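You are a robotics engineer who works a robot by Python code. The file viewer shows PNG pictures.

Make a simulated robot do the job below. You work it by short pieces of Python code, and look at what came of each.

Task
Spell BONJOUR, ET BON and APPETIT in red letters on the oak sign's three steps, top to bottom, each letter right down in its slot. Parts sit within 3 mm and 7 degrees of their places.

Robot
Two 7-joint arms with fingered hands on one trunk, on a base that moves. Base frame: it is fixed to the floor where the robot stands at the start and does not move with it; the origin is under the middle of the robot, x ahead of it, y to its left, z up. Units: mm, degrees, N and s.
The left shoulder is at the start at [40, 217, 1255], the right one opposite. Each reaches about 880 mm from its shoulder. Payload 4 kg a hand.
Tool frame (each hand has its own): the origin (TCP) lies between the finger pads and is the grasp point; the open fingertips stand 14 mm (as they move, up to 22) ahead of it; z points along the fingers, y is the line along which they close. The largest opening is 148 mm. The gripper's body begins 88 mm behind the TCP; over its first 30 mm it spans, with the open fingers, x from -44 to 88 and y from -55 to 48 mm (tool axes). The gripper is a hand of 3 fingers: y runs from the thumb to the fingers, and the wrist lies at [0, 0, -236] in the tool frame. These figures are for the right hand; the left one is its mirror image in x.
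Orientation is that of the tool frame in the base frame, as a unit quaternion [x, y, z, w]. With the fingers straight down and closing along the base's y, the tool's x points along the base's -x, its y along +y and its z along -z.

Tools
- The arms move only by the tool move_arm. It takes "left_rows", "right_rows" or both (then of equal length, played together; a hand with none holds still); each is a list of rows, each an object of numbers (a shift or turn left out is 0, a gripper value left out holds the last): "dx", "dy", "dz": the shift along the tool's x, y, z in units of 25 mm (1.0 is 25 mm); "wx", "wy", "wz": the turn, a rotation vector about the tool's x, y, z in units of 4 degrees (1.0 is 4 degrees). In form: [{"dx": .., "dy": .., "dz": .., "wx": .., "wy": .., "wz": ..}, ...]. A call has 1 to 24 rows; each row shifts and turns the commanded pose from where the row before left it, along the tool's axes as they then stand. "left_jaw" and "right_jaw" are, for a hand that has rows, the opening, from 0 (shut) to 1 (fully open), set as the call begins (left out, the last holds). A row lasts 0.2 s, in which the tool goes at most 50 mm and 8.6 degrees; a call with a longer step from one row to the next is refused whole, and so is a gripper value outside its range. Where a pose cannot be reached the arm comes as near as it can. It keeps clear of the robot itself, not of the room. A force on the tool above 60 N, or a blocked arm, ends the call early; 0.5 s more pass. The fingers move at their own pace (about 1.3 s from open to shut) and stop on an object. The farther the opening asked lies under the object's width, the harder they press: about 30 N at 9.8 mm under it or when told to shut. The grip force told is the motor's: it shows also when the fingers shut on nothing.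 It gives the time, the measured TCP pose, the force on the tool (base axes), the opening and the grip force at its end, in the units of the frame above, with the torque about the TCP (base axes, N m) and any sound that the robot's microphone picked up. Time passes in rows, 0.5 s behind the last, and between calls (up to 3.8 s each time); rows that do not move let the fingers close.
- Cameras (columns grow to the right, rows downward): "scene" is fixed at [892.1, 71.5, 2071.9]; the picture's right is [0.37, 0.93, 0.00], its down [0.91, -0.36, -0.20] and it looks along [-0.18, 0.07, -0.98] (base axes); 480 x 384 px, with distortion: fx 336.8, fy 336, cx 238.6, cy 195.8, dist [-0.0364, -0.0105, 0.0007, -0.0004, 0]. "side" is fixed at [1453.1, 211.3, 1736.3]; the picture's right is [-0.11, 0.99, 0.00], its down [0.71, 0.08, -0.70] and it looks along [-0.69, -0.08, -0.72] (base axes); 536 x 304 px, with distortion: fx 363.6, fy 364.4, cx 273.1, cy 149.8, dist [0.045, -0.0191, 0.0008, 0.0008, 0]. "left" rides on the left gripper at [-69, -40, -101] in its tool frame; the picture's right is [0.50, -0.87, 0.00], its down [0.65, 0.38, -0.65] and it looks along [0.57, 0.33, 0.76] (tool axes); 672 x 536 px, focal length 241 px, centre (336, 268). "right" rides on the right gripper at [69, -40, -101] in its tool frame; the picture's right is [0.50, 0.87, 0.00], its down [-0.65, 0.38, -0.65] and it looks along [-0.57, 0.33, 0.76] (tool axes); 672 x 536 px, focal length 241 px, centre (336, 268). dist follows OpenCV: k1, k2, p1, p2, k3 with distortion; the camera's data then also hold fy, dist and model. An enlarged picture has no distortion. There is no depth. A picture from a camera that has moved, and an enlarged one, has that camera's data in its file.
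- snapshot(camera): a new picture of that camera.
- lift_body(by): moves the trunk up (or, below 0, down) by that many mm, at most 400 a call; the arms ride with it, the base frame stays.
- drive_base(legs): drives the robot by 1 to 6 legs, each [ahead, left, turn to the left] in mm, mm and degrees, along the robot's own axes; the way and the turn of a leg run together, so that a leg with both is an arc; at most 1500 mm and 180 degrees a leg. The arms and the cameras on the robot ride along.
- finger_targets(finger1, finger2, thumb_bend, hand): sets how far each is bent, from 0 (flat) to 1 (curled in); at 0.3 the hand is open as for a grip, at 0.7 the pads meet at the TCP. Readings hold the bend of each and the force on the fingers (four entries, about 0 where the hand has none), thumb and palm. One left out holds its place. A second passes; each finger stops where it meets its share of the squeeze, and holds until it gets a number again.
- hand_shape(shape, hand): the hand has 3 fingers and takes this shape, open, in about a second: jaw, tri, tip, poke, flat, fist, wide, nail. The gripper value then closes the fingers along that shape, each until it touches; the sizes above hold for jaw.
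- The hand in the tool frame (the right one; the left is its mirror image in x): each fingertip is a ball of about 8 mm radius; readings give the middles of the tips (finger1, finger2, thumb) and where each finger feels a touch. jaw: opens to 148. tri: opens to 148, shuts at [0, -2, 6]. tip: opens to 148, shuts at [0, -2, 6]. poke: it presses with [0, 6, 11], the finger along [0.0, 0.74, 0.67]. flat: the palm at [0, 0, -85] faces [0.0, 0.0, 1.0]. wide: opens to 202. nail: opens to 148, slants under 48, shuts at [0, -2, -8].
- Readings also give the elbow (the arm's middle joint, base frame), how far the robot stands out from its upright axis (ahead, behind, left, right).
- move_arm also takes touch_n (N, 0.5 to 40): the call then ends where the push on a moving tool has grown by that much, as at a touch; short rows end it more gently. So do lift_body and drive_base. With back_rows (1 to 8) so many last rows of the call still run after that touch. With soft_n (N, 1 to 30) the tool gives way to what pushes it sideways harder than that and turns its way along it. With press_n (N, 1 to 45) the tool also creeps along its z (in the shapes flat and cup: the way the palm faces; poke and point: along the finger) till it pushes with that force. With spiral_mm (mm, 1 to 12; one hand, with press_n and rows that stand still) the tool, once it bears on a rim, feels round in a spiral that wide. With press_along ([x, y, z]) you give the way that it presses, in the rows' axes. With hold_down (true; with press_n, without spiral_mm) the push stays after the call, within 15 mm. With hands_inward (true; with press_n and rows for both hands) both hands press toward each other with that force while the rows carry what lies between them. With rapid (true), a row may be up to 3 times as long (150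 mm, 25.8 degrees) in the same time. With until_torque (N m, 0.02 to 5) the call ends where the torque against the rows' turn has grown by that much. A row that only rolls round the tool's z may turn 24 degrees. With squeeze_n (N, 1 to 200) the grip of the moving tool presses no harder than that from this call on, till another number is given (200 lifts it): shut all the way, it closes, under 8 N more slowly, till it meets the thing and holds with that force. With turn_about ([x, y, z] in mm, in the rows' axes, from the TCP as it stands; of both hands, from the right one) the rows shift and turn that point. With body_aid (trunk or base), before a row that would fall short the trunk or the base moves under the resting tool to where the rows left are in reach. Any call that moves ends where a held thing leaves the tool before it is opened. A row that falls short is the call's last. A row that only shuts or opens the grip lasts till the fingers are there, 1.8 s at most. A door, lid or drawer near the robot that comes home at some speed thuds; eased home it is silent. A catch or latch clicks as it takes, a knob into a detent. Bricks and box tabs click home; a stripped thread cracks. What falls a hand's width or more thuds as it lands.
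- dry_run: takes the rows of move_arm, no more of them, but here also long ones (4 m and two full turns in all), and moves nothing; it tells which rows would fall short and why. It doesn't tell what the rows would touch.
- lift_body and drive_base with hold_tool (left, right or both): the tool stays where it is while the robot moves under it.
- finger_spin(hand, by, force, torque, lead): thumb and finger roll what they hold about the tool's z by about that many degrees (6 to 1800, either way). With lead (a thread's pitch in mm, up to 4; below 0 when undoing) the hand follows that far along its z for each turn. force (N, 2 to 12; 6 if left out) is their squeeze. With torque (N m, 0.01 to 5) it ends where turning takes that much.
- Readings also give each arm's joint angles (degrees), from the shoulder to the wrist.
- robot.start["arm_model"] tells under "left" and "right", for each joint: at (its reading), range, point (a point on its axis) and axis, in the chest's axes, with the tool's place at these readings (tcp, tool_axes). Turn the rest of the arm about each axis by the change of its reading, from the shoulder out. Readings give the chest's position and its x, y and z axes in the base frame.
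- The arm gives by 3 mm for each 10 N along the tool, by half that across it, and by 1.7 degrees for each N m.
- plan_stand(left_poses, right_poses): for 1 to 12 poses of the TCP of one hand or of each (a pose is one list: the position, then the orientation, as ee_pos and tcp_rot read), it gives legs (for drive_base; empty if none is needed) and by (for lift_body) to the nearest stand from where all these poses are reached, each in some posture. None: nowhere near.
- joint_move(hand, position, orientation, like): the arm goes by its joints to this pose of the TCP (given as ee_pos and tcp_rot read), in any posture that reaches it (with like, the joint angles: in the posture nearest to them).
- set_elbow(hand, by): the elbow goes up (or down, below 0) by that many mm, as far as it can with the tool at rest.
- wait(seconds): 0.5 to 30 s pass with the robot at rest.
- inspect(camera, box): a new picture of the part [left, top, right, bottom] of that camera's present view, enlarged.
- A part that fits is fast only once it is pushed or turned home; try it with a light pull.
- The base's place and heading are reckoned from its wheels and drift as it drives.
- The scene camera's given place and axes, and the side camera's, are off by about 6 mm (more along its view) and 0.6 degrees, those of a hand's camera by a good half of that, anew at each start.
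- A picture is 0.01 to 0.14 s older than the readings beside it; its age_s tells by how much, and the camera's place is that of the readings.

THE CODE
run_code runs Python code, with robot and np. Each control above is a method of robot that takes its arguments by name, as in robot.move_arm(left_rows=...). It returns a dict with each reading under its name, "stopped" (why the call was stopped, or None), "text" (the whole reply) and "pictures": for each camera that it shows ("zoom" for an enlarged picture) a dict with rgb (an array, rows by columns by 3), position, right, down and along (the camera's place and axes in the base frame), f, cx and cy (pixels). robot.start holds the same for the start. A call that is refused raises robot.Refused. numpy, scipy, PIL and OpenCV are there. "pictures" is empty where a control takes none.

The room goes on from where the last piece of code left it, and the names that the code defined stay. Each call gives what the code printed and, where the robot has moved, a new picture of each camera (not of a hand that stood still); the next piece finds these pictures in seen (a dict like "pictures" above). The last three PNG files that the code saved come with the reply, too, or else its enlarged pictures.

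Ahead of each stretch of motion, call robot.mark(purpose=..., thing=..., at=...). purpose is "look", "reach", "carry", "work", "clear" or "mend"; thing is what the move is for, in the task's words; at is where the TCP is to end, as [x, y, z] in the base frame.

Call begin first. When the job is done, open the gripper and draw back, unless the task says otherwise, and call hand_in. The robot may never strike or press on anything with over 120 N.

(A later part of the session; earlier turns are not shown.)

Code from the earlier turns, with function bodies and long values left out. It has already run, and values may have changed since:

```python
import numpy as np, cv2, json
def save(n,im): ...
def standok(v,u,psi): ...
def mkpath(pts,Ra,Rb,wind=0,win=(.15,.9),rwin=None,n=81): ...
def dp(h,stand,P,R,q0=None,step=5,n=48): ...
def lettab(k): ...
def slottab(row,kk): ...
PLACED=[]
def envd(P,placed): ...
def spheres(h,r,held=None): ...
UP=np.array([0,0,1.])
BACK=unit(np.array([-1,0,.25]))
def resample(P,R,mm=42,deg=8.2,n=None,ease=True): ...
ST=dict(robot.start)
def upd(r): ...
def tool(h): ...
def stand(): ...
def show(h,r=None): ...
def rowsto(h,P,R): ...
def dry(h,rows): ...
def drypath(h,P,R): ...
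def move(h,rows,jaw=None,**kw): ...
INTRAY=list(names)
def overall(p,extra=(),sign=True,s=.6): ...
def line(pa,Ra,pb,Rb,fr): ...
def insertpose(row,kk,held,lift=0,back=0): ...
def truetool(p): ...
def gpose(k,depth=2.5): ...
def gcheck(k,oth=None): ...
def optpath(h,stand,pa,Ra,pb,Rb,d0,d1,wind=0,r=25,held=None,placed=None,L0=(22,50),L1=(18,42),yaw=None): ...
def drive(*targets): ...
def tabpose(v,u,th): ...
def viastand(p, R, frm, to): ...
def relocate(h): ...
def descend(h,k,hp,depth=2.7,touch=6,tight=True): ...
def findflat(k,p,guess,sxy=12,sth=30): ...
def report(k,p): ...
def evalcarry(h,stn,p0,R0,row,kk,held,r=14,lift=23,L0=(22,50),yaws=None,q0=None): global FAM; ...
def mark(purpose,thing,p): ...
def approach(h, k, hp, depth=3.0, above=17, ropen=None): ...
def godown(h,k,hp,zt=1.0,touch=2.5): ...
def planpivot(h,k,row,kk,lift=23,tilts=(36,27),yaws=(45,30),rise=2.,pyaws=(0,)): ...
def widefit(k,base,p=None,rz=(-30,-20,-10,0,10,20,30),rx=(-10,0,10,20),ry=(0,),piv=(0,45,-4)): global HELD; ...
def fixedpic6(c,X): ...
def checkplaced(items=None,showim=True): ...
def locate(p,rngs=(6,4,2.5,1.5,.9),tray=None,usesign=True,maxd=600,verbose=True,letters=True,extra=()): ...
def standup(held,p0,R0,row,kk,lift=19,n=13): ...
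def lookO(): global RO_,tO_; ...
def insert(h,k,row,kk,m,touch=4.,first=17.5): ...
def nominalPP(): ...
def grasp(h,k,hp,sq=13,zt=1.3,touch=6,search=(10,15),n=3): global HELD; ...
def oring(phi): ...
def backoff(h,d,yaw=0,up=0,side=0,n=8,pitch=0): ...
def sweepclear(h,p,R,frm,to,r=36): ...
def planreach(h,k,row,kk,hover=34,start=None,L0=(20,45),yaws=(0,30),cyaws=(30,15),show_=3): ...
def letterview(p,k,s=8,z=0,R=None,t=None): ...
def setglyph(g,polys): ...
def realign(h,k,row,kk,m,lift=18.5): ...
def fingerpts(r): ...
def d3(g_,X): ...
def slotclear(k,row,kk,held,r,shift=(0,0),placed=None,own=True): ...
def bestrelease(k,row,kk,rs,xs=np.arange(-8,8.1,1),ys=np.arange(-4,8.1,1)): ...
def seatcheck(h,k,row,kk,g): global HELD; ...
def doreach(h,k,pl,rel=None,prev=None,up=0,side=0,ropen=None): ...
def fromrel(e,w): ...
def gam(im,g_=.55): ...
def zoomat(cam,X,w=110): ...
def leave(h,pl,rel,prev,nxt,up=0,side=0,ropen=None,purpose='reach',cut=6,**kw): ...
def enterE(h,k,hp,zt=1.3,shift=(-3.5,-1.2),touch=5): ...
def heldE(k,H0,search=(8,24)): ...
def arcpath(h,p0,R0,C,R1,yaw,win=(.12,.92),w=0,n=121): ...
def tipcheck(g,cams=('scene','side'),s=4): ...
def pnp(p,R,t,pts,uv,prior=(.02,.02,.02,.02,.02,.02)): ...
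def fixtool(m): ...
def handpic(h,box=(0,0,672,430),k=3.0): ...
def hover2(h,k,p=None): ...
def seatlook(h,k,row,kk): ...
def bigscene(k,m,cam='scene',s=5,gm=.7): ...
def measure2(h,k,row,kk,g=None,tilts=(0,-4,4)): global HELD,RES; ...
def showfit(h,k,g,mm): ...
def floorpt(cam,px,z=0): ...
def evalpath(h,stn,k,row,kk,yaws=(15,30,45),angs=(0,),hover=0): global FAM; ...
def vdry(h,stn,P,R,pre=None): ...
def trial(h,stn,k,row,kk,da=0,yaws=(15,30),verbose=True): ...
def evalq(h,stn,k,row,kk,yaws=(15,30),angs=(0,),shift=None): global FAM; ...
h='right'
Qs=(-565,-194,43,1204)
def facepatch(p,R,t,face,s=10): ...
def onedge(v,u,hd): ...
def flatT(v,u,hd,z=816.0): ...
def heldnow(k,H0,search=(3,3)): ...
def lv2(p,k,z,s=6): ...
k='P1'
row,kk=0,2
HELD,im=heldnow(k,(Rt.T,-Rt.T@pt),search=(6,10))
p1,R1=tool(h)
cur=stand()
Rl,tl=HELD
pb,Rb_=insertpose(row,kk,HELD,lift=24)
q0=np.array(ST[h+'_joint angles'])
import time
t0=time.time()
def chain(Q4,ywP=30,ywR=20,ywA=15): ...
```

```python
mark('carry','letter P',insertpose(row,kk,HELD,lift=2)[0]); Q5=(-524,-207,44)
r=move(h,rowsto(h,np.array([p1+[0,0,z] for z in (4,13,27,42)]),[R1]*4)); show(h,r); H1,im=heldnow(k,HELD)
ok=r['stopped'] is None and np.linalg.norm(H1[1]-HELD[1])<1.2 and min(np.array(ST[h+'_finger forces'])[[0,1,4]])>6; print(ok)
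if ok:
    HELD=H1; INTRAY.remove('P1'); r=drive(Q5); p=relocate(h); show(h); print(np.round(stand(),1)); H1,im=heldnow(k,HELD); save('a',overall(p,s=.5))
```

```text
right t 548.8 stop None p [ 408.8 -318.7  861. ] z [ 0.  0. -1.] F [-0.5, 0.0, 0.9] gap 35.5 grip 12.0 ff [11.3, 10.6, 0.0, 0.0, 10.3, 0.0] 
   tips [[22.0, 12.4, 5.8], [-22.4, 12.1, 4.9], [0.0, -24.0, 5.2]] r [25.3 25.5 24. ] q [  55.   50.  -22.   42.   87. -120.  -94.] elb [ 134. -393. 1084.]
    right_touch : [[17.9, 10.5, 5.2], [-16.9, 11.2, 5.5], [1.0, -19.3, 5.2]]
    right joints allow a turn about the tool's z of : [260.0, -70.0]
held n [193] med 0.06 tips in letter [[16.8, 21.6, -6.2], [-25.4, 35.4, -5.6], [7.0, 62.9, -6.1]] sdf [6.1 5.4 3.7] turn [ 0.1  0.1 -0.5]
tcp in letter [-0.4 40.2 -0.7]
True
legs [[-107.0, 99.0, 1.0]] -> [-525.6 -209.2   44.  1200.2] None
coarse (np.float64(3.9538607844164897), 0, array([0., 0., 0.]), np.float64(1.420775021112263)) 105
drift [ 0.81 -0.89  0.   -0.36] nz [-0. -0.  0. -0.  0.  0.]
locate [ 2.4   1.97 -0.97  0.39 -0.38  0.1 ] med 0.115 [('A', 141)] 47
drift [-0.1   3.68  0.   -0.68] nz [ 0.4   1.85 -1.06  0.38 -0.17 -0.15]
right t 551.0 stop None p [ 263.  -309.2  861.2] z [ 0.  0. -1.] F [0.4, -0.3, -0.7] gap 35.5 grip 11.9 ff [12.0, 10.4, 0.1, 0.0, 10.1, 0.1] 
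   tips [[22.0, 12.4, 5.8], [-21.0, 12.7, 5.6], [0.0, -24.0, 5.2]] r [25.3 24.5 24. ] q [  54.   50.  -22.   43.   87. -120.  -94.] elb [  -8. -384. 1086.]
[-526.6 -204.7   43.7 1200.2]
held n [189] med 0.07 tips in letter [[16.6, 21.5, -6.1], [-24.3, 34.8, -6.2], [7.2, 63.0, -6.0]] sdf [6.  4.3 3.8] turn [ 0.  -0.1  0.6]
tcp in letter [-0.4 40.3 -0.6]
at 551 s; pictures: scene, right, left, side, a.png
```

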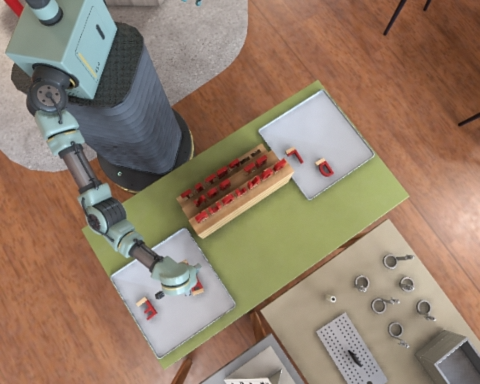

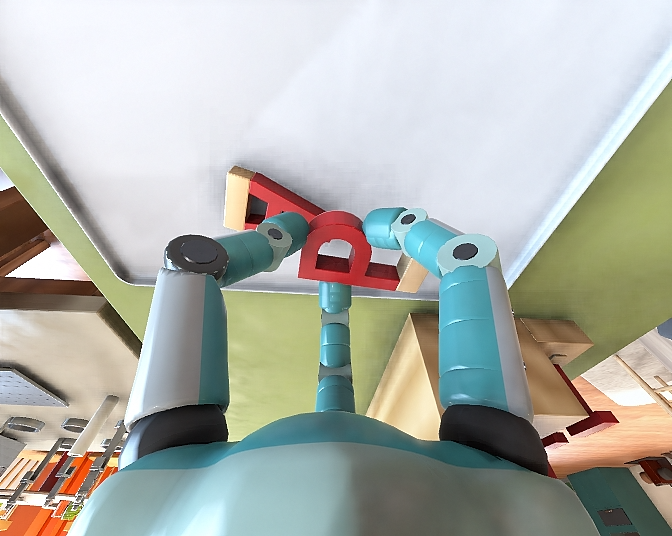

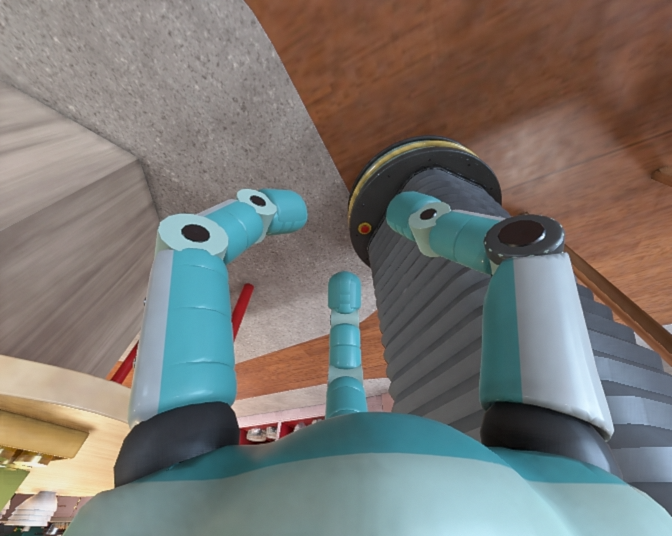

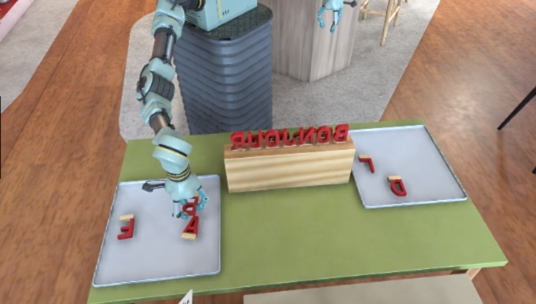

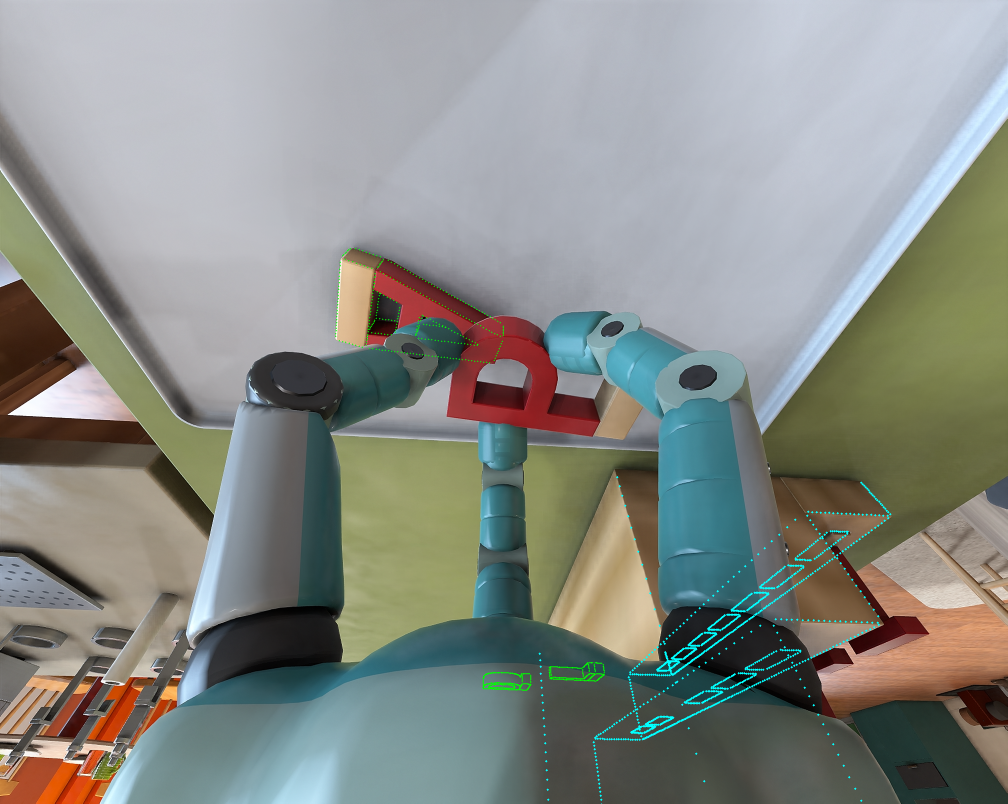

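```python
HELD=H1; Rl,tl=HELD; p0,R0=tool(h); pb,Rb_=insertpose(row,kk,HELD,lift=25); pb=pb+[-1,3,0]; stn=stand(); q0=np.array(ST[h+'_joint angles'])
for yw in (30,22):
    pl=optpath(h,stn,p0,R0,pb,Rb_,UP,BACK,0,r=25.5,held=(-Rl.T@tl,Rl.T),yaw=yw); d=dp(h,stn,pl['P'],pl['R'],q0=q0,step=10); Pr,Rr=resample(pl['P'],pl['R'],mm=34,deg=7.5)
    a=resample(pl['P'],pl['R'],n=22,ease=False); dd=dry(h,rowsto(h,np.vstack([a[0],pb+[4,-3,-8],pb+[4,-3,-26]]),list(a[1])+[Rb_]*2))
    print(yw,'roll %d viol %.0f n %d'%(pl['roll'],pl['viol'],len(Pr)),d and (round(d['m']),round(d['jump']),d['q'][-1].round()),dd)
    if dd is None and d: break
SP,SR=spheres(h,25.5,(-Rl.T@tl,Rl.T)); print([round(float((envd(P_+SP@R_.T,PLACED)-SR).min())) for P_,R_ in zip(Pr,Rr)]); print(Pr.round().tolist())
```

```text
30 roll -7 viol 4 n 24 (8, 18, array([  51.,    7.,  -87.,   74.,   31., -150.,    3.])) None
[38, 64, 61, 48, 50, 42, 29, 26, 26, 28, 30, 28, 28, 29, 32, 34, 29, 23, 18, 15, 13, 11, 7, 7]
[[263.0, -309.0, 876.0], [255.0, -307.0, 902.0], [232.0, -302.0, 925.0], [206.0, -296.0, 944.0], [179.0, -286.0, 961.0], [152.0, -273.0, 975.0], [127.0, -255.0, 986.0], [104.0, -233.0, 993.0], [84.0, -207.0, 997.0], [66.0, -180.0, 998.0], [51.0, -151.0, 996.0], [38.0, -121.0, 992.0], [28.0, -90.0, 985.0], [18.0, -60.0, 977.0], [10.0, -29.0, 967.0], [2.0, -1.0, 957.0], [-4.0, 21.0, 948.0], [-8.0, 39.0, 940.0], [-12.0, 55.0, 932.0], [-15.0, 69.0, 925.0], [-17.0, 83.0, 917.0], [-15.0, 95.0, 909.0], [-0.0, 105.0, 900.0], [14.0, 105.0, 896.0]]
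at 551 s; pictures: scene, side
```

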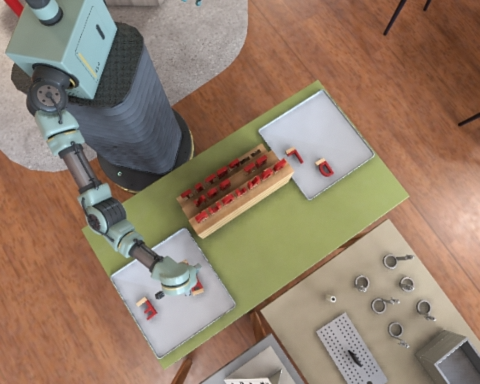

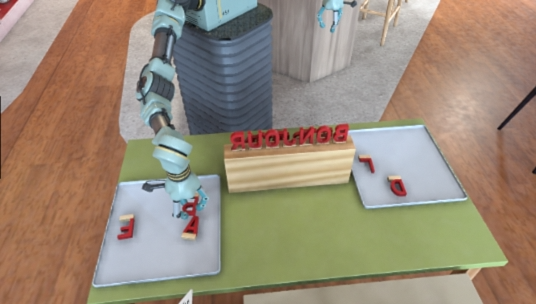

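```python
Pr[:,0]-=np.interp(np.arange(24),[14,18,21,23],[0,5,5,0]); rows=rowsto(h,Pr,Rr); dd=dry(h,rows); print(dd)
if dd is None:
    mark('carry','letter P',insertpose(row,kk,HELD,lift=2)[0]); r=move(h,rows); show(h,r)
    if not r['stopped']: g,m=measure2(h,k,row,kk)
```

```text
None
right t 557.0 stop None p [ 15.1 106.2 894.7] z [ 1.   -0.   -0.01] F [-0.5, -0.3, -0.4] gap 35.6 grip 11.9 ff [13.2, 8.5, 0.0, 0.0, 10.4, 0.0] 
   tips [[23.0, 13.2, 6.3], [-20.6, 12.2, 4.2], [0.0, -24.0, 5.2]] r [26.5 23.9 24. ] q [  46.    7.  -78.   75.   15. -142.   -8.] elb [-151. -160.  953.]
    right_touch : [[19.3, 11.1, 6.2], [-14.6, 10.2, 4.8], [0.7, -18.8, 5.8]]
    right joints allow a turn about the tool's z of : [220.0, -210.0]
locate [ 1.64 -1.11  0.97 -0.2  -0.17 -0.09] med 0.135 [('D', 16), ('L', 122), ('B2', 83), ('N2', 194), ('O3', 93), ('T2', 79), ('E1', 59), ('E2', 75), ('P2', 120)] 282
as held [array([ 1.5,  3.6, 21.4]), array([ 0.3, -0.2,  0.4])]
  fit [array([ 3.6,  1.2, 21.4]), array([-1.1,  0.1,  1.3])] [171, 110, 8] 0.14
  fit [array([ 3.6,  1.2, 21.4]), array([-1.1,  0.1,  1.3])] [171, 109, 8] 0.13
  fit [array([ 3.5,  1.1, 21.5]), array([-1.1,  0.1,  1.3])] [171, 105, 8] 0.14
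best  [array([ 3.6,  1.2, 21.4]), array([-1.1,  0.1,  1.3])]
at 557 s; pictures: scene, right, side, a.png, b.png
```

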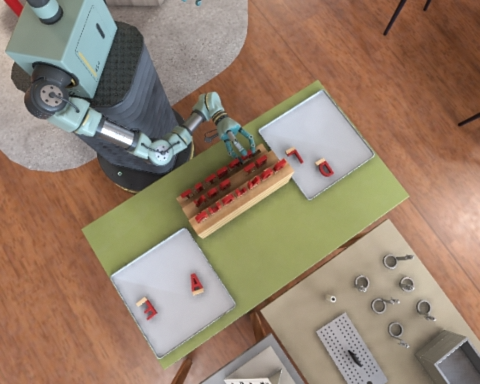

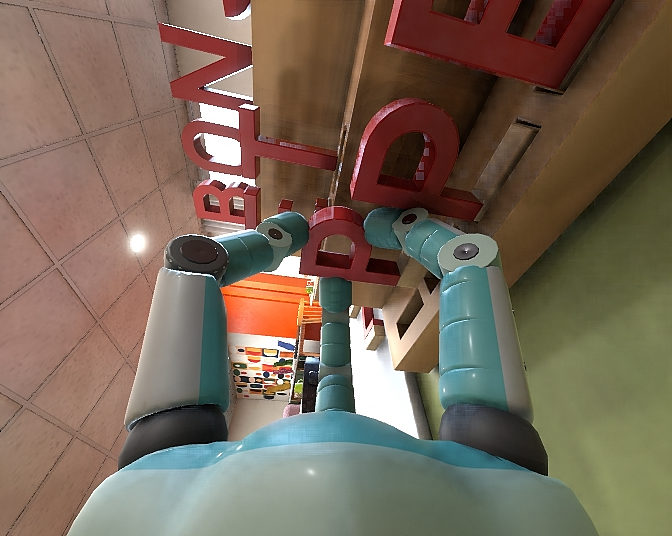

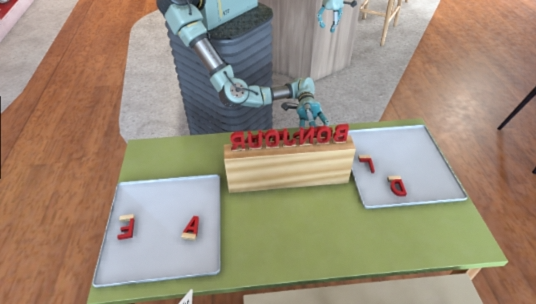

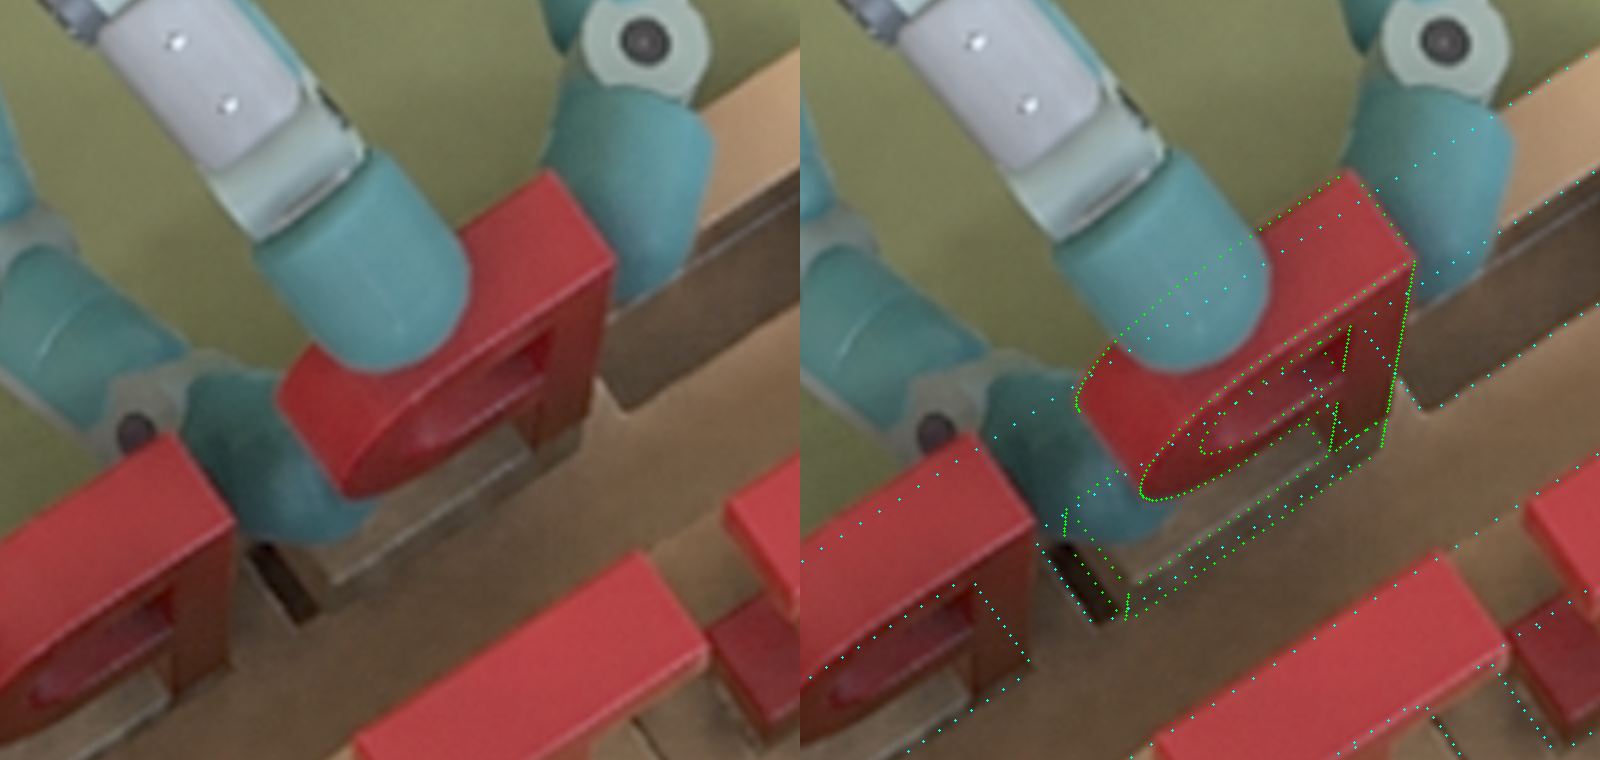

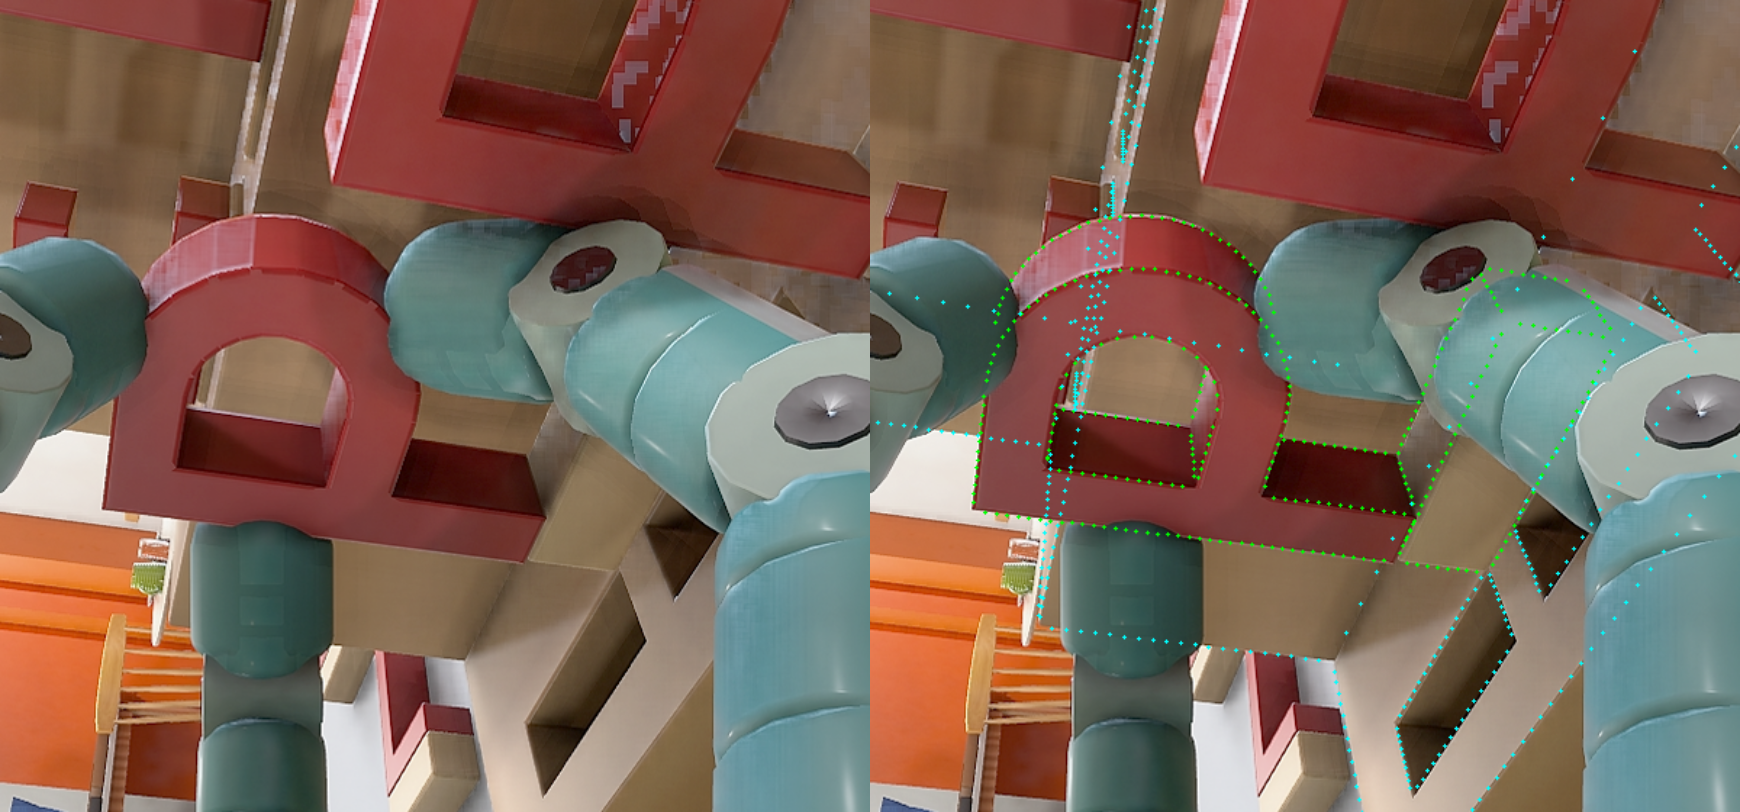

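```python
r=insert(h,k,row,kk,m); g,m=seatlook(h,k,row,kk)
```

```text
right t 560.9 stop stopped in row 16 (right hand): the force on the tool changed by as much as was asked; the commanded pose now lies on the row's line, as far along as the tool got p [ 11.3 103.9 875.2] z [ 1.   -0.02 -0.01] F [-0.4, -0.3, 1.9] gap 35.5 grip 11.6 ff [12.5, 7.0, 0.1, 0.0, 11.7, 0.0] 
   tips [[22.7, 13.2, 4.6], [-21.2, 12.6, 4.7], [0.0, -24.0, 5.2]] r [26.3 24.7 24. ] q [  44.    5.  -78.   70.   13. -140.   -6.] elb [-162. -155.  947.]
    right_touch : [[18.8, 10.2, 5.3], [-15.5, 9.8, 4.7], [0.9, -19.5, 4.7]]
    right joints allow a turn about the tool's z of : [210.0, -210.0]
    stopped in row 16 (right hand) : the force on the tool changed by as much as was asked; the commanded pose now lies on the row's line, as far along as the tool got
left to seat [-0.2 -0.3 -0.1]
locate [ 2.23 -2.06  0.69 -0.42 -0.18 -0.08] med 0.094 [('L', 45), ('B2', 81), ('N2', 170), ('O3', 83), ('T2', 85), ('E1', 33), ('E2', 50), ('P2', 125)] 255
seat [-0.2 -0.5  2. ] [-0.2 -0.  -0.2] [143, 61, 7] 0.13 tcp in letter [-1.6 39.8  1.8]
at 561 s; pictures: scene, right, side, a.png, b.png
```

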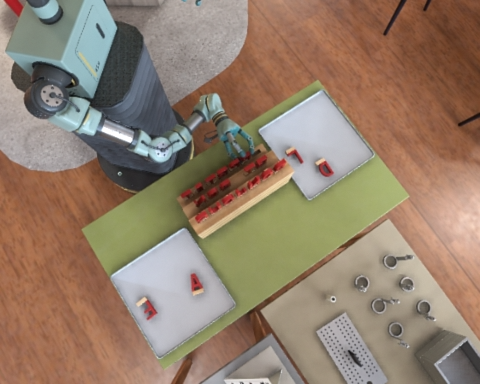

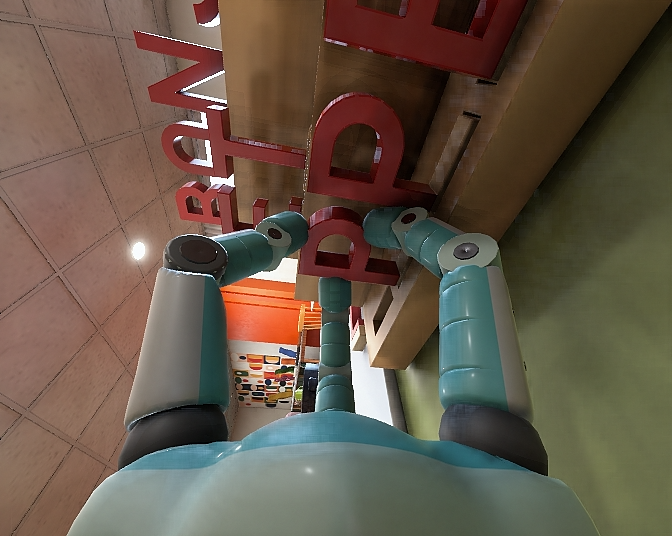

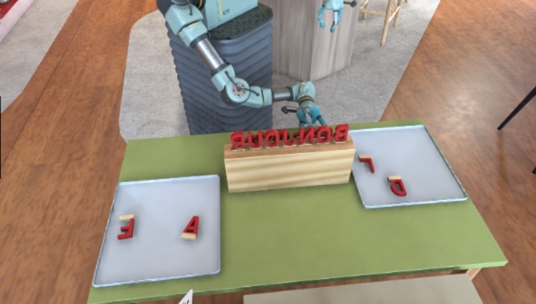

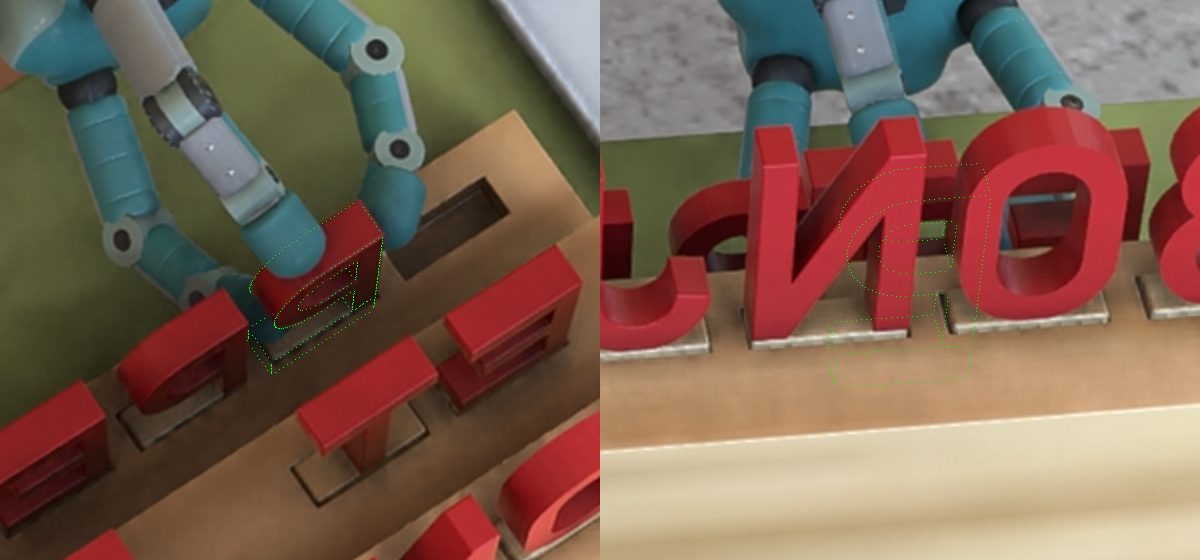

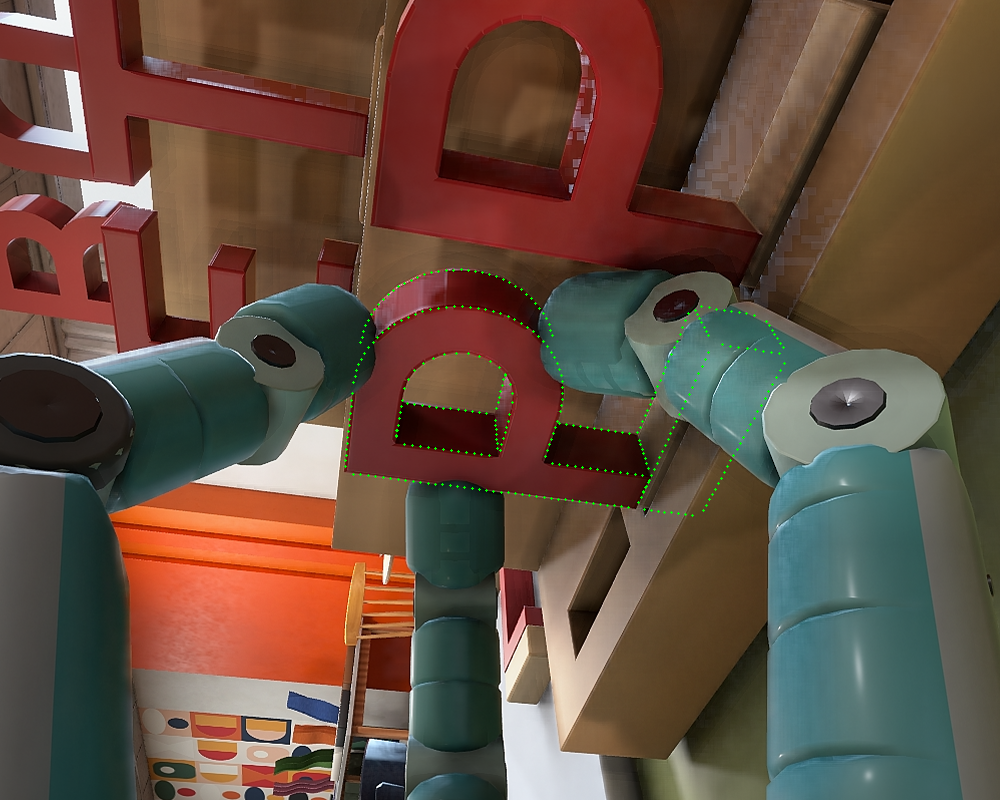

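```python
bestrelease(k,row,kk,(28,29.5)); PLACED.append(('P1',0,2)); nominalPP(); gcheck('A')
o=planreach(h,'A',0,3,yaws=(20,0,30),cyaws=(15,),show_=4,L0=(30,50),hover=36)
if o:
    Pr,Rr=resample(o[0][1]['P'],o[0][1]['R']); p0,R0=tool(h); print((Pr-p0)[:5].round(1)); SP,SR=spheres(h,29.5); print([round(float((envd(P_+SP@R_.T,PLACED)-SR).min())) for P_,R_ in zip(Pr,Rr)])
```

```text
28 (np.float64(1.0), np.float64(1.0)) {'own': [-0.0, -0.2, -0.0], 'P2': [1.3, 41.1, 14.6], 'step': [-0.1, 24.7, 60.8]}
29.5 (np.float64(1.0), np.float64(2.0)) {'own': [0.7, 1.2, 2.4], 'P2': [0.6, 41.1, 15.2], 'step': [0.1, 25.5, 63.2]}
A open tips [[-21.7, 39.0], [-0.0, 76.5], [21.7, 39.0]] own [1.5 8.5 1.5] tray [42.  42.  40.7] contacts [[-18.0, 41.0, 21.0, 41.0], [-0.0, 66.0, 15.0, 0.0], [18.0, 41.0, 21.0, 42.0]]
cam -60 NONE
at 561 s; pictures: none, as the robot has not moved
```

```python
stn=stand(); print(np.round(stn,1)); p0,R0=tool(h); q0=np.array(ST[h+'_joint angles'])
pt,Rt=gpose('A',-.5); Ra,ta=lettab('A'); pa=ta+Ra@pt; RA=Ra@Rt; Rb3,tb3=slottab(0,3); pe=tb3+Rb3@pt+[0,0,24]; Re=Rb3@Rt; print(pa.round(1))
r1=mkpath([p0,pa],R0,RA,0,n=2)[2]; r2=mkpath([pa,pe],RA,Re,0,n=2)[2]; w1=min((-1,0,1),key=lambda w:abs(r1+360*w-57)); w2=min((-1,0,1),key=lambda w:abs(r2+360*w+195))
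c3=optpath(h,stn,pa,RA,pe,Re,UP,BACK,w2,r=19,held=(pt,Rt),yaw=15); C2={}
for yw in (20,30,40):
    c2=C2[yw]=optpath(h,stn,p0,R0,pa+[0,0,37],RA,np.array([-1.,0,0]),UP,w1,r=29,L0=(30,50),L1=(10,25),yaw=yw); d2=dp(h,stn,c2['P'],c2['R'],q0=q0,step=10)
    b,c=[resample(c_['P'],c_['R'],n=n_,ease=False) for c_,n_ in ((c2,10),(c3,12))]
    dd=dry(h,rowsto(h,np.vstack([b[0],pa,c[0],pe-[0,0,24]]),list(b[1])+[RA]+list(c[1])+[Re]))
    print(yw,'viol %.0f'%c2['viol'],d2 and (round(d2['m']),round(d2['jump']),d2['q'][-1].round()),'\n  ',drypath(h,c2['P'],c2['R']),'\n  ',dd)
```

```text
[-529.8 -201.8   43.7 1202. ]
[ 274.5 -296.3  816.3]
20 viol 4 (4, 44, array([ 73.,  51., -78.,  27., 115., -97., -56.])) 
   row 9, 10, 11, 12, 13, 14 (row 9: the arm would meet the robot's body; short by 23.0 mm and 5.0 degrees; another posture of the arm reaches the last pose; with body_aid the robot looks for a place from which the rows are in reach) 
   None
30 viol 4 (5, 22, array([ 71.,  50., -69.,  27., 109., -99., -55.])) 
   None 
   None
40 viol 4 (5, 20, array([ 71.,  50., -69.,  27., 109., -99., -55.])) 
   None 
   None
at 561 s; pictures: scene, side
```

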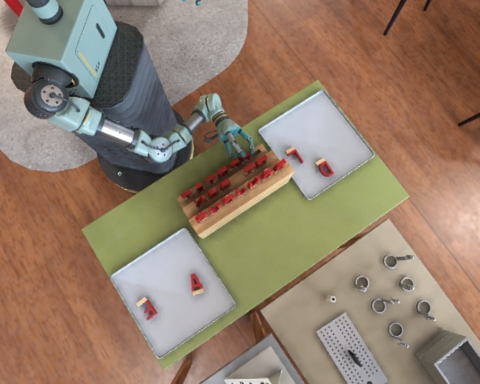

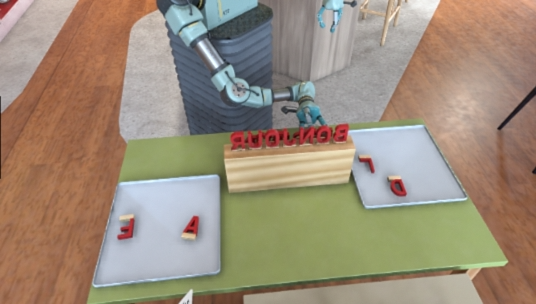

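```python
c2=C2[30]; b=resample(c2['P'],c2['R'],n=16,ease=False)
for e_ in ((4,0,-2),(8,0,-3),(12,0,-4)): print(e_,dry(h,rowsto(h,np.vstack([b[0],pa+e_]),list(b[1])+[RA])))
Pr,Rr=resample(c2['P'],c2['R']); print(len(Pr),(Pr-p0)[:5].round(1)); SP,SR=spheres(h,29.5); print([round(float((envd(P_+SP@R_.T,PLACED)-SR).min())) for P_,R_ in zip(Pr,Rr)])
```

```text
(4, 0, -2) row 17 (row 17: the arm is stretched; short by 7.0 mm and 0.0 degrees; the last pose is in reach with the trunk moved by -50.0 mm; with body_aid the robot looks for a place from which the rows are in reach)
(8, 0, -3) row 17 (row 17: the arm is stretched; short by 15.0 mm and 0.0 degrees; the last pose is in reach with the trunk moved by -50.0 mm; with body_aid the robot looks for a place from which the rows are in reach)
(12, 0, -4) row 17 (row 17: the arm is stretched; short by 22.0 mm and 0.0 degrees; the last pose is in reach with the trunk moved by -50.0 mm; with body_aid the robot looks for a place from which the rows are in reach)
22 [[-14.8  -0.1   0.1]
 [-38.7  -6.3   3. ]
 [-44.4 -19.3   9.1]
 [-45.9 -32.8  15.3]
 [-46.1 -47.3  21.6]]
[-2, 21, 26, 27, 27, 27, 28, 29, 30, 33, 36, 28, 33, 31, 33, 25, 33, 43, 63, 46, 29, 16]
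at 561 s; pictures: scene, side
```

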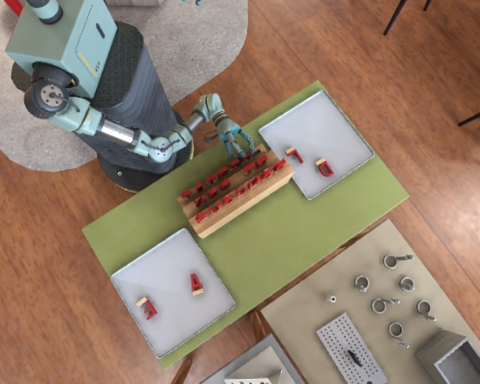

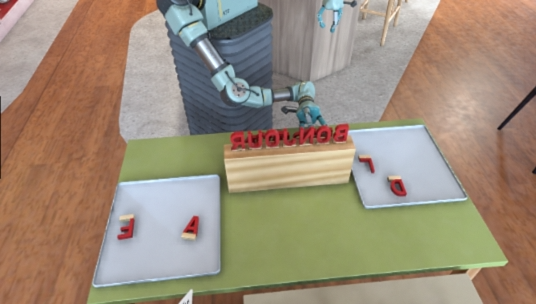

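```python
for dv_,dz_ in ((0,-40),(0,-60),(15,0),(12,-20)):
    Q4=(stn[0]+dv_,stn[1],stn[2],stn[3]+dz_); sh=np.array([-dv_,0,-dz_]); 
    c2=optpath(h,stn,p0,R0,pa+[0,0,37]+sh,RA,np.array([-1.,0,0]),UP,w1,r=29,L0=(30,50),L1=(10,25),yaw=30); d2=dp(h,stn,c2['P'],c2['R'],q0=q0,step=10); b=resample(c2['P'],c2['R'],n=9,ease=False)
    m_=dry(h,rowsto(h,np.vstack([b[0],pa+sh+[7,0,-3]]),list(b[1])+[RA]))
    for yw in (15,25):
        c3=optpath(h,Q4,pa,RA,pe,Re,UP,BACK,w2,r=19,held=(pt,Rt),yaw=yw); d3_=d2 and dp(h,Q4,c3['P'],c3['R'],q0=d2['q'][-1],step=10); c=resample(c3['P'],c3['R'],n=13,ease=False)
        dd=dry(h,rowsto(h,np.vstack([b[0],pa+sh,c[0]+sh,pe+sh+[-4,0,-24]]),list(b[1])+[RA]+list(c[1])+[Re]))
        print((dv_,dz_),yw,[d and (round(d['m']),round(d['jump']),d['q'][-1].round().astype(int).tolist(),round(d['E'][:,2].min())) for d in (d2,d3_)],'| margin',m_ and m_[:60],'| all',dd and dd[:110])
```

```text
(0, -40) 15 [(5, 19, [75, 53, -70, 33, 112, -105, -49], 934), (10, 14, [80, -6, -131, 68, 85, -146, -107], 1084)] | margin None | all None
(0, -40) 25 [(5, 19, [75, 53, -70, 33, 112, -105, -49], 934), (11, 13, [80, -6, -131, 68, 85, -146, -107], 1084)] | margin None | all None
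(0, -60) 15 [(5, 19, [77, 54, -71, 35, 113, -108, -47], 934), (10, 14, [83, -6, -131, 72, 89, -149, -105], 1082)] | margin None | all None
(0, -60) 25 [(5, 19, [77, 54, -71, 35, 113, -108, -47], 934), (10, 13, [83, -6, -131, 72, 89, -149, -105], 1082)] | margin None | all None
(15, 0) 15 [(5, 22, [57, 50, -29, 40, 89, -115, -45], 934), (11, 13, [74, -9, -132, 62, 81, -144, -108], 1079)] | margin None | all None
(15, 0) 25 [(5, 22, [57, 50, -29, 40, 89, -115, -45], 934), (12, 13, [74, -9, -132, 62, 81, -144, -108], 1079)] | margin None | all None
(12, -20) 15 [(5, 19, [66, 55, -57, 41, 106, -107, -45], 935), (9, 13, [77, -8, -131, 66, 85, -147, -106], 1087)] | margin None | all None
(12, -20) 25 [(5, 19, [66, 55, -57, 41, 106, -107, -45], 935), (10, 13, [77, -8, -131, 66, 85, -147, -106], 1087)] | margin None | all None
at 561 s; pictures: scene, side
```

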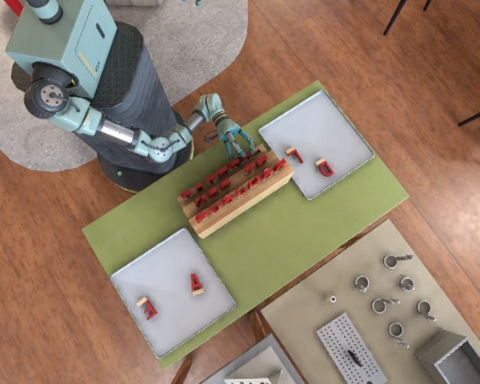

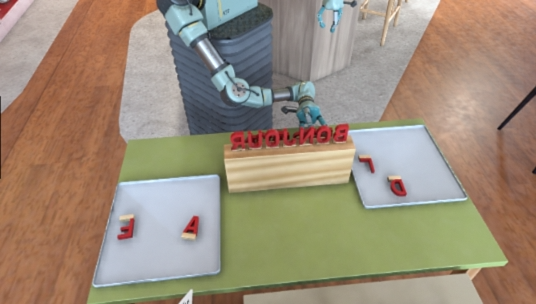

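```python
sh=np.array([0,0,50.]); c2=optpath(h,stn,p0,R0,pa+[0,0,38]+sh,RA,np.array([-1.,0,0]),UP,w1,r=29,L0=(34,54),L1=(4,10),yaw=30); dd=drypath(h,c2['P'],c2['R']); Pr,Rr=resample(c2['P'],c2['R'])
cl=[round(float((envd(P_+SP@R_.T,PLACED)-SR).min())) for P_,R_ in zip(Pr,Rr)]; print(dd,cl,(Pr-p0)[:3].round(1))
if dd is None and min(cl[1:])>15:
    r=leave(h,c2,29.5,'P','A',up=1.5,side=-.5,ropen=25); checkplaced(); nominalPP()
    if not r['stopped']:
        k='A'; row,kk=0,3; mark('reach','letter A',pa); r=upd(robot.lift_body(by=-50)); show(h,r); print(np.round(stand(),1)); hp=hover2(h,k)
```

```text
None [-1, 23, 27, 25, 22, 19, 22, 33, 28, 28, 33, 34, 31, 25, 27, 37, 50, 69, 81, 78, 67] [[-15.7  -0.1   0.1]
 [-40.9  -6.1   4.7]
 [-42.  -19.8  15.4]]
right t 568.7 stop None p [ 274.1 -298.   903.3] z [ 0.  0. -1.] F [0.2, -0.1, 0.0] gap 33.4 grip 0.0 ff [0.0, 0.0, 0.0, 0.0, 0.1, 0.1] 
   tips [[22.1, 12.1, 5.8], [-20.5, 12.0, 6.7], [1.0, -25.8, 6.2]] r [25.2 23.8 25.8] q [  64.   50.  -31.   39.   92. -122.  -42.] elb [  -0. -372. 1119.]
    right joints allow a turn about the tool's z of : [210.0, -130.0]
24 rows err [-0.4 -1.7 -1. ]
placed P1 [0.4 1.  1.9] [ 0.8 -0.6 -0.1] [77] 0.09
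right t 570.1 stop None p [ 274.4 -297.8  855. ] z [ 0.  0. -1.] F [-0.3, 0.0, -0.3] gap 33.4 grip 0.1 ff [0.0, 0.0, 0.0, 0.1, 0.1, 0.0] 
   tips [[22.1, 12.1, 5.8], [-20.5, 12.0, 6.7], [1.0, -25.8, 6.2]] r [25.2 23.8 25.8] q [  64.   50.  -29.   39.   91. -122.  -42.] elb [  -1. -372. 1068.]
[-528.1 -204.8   43.7 1152.3]
locate [0.65 1.87 1.73 0.   0.   0.  ] med 0.134 [('A', 147)] 2
letter refit [145] [ 0.2 -0.   0. ] 0.11
true-read [ 0.44  2.75 -2.14] [-0.1  -0.09 -0.01]
A at [ 324.1 -310.   816.8] heading 164.8 tips in letter [[1.1, 76.7, 30.2], [22.0, 39.5, 29.4], [-21.5, 39.7, 29.8]] tcp [ 1.5 51.5 36. ]
at 570 s; pictures: scene, right, left, side, c.png, a.png
```

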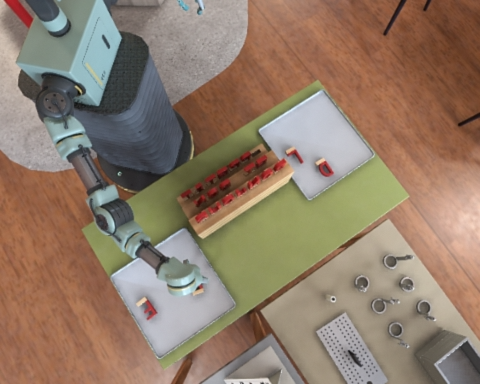

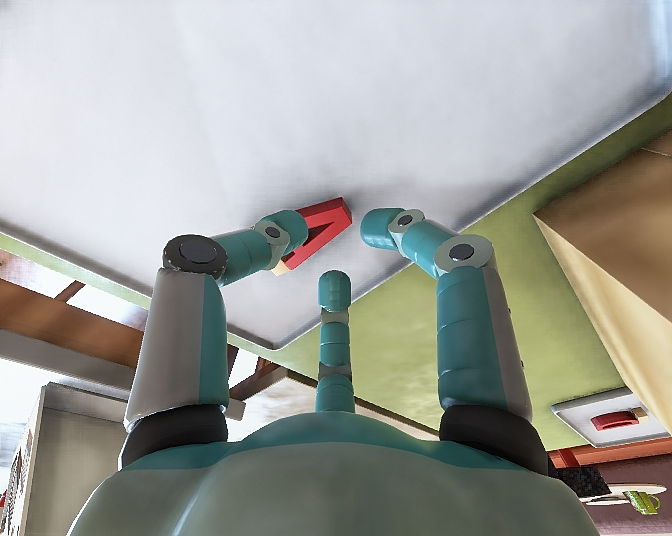

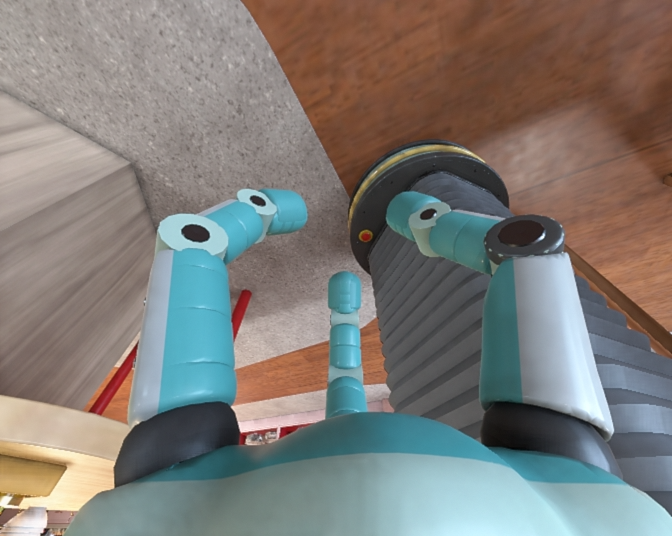

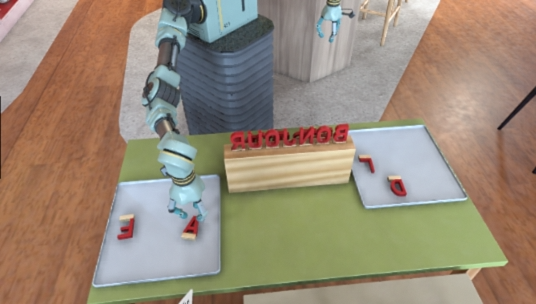

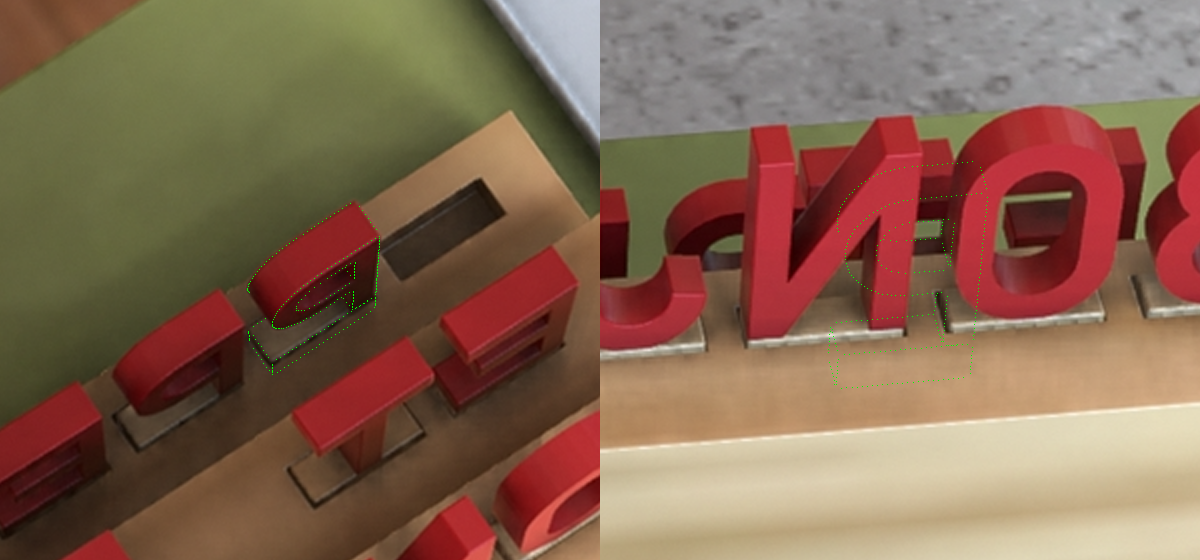

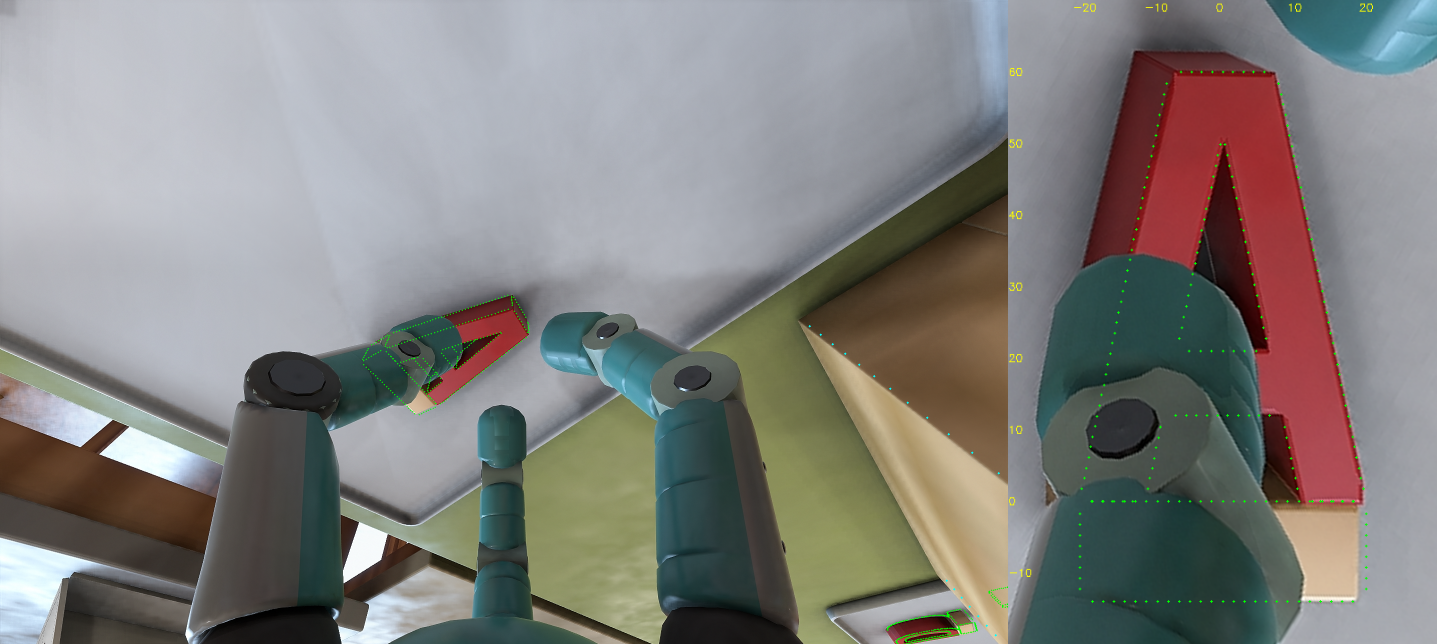

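```python
tp,tR=truetool(hp); p0,R0=tool(h); pt,Rt=gpose('A',.5); Ra,ta=lettab('A'); pr=p0+(ta+Ra@(pt+[0,.3,0])-tp); Rr=Ra@Rt@tR.T@R0
print(dry(h,rowsto(h,np.array([pr+[0,0,16],pr-[0,0,4]]),[Rr]*2)))
mark('reach','letter A',pr); P,R=line(p0,R0,pr+[0,0,16],Rr,[.6,1]); r=move(h,rowsto(h,P,R)); print('err above',(tool(h)[0]-P[-1]).round(1))
P=np.array([pr+[0,0,z] for z in (14,11,7,4,2.4,1.2,0,-1,-2,-3,-4)]); r=move(h,rowsto(h,P,[Rr]*len(P)),touch_n=3); show(h,r); print((tool(h)[0]-pr).round(1))
H1,im=heldnow('A',(Rt.T,-Rt.T@pt),search=(5,5)); save('a',im)
```

```text
None
err above [-0.1 -0.5 -0.6]
right t 573.7 stop stopped in row 10 (right hand): the force on the tool changed by as much as was asked; the commanded pose now lies on the row's line, as far along as the tool got p [ 272.2 -298.5  819.3] z [-0. -0. -1.] F [0.6, -0.4, 0.9] gap 33.8 grip 0.0 ff [0.7, 0.3, 0.1, 0.0, 0.0, 0.1] 
   tips [[22.1, 12.1, 5.8], [-20.5, 12.0, 6.7], [1.0, -25.8, 6.2]] r [25.2 23.8 25.8] q [  61.   49.  -30.   35.   87. -116.  -48.] elb [  -0. -365. 1057.]
    right_touch : [[19.7, 12.7, 15.3], [-21.5, 11.3, 15.5], None]
    right joints allow a turn about the tool's z of : [220.0, -120.0]
    stopped in row 10 (right hand) : the force on the tool changed by as much as was asked; the commanded pose now lies on the row's line, as far along as the tool got
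[-1.5  0.6 -0.2]
held n [172] med 0.08 tips in letter [[-0.9, 77.9, -3.7], [20.4, 41.1, -5.2], [-23.1, 40.6, -4.3]] sdf [17.9  8.7 11.2] turn [-0.6 -0.5 -0.2]
tcp in letter [-0.2 52.7  1.8]
at 574 s; pictures: scene, right, side, a.png
```

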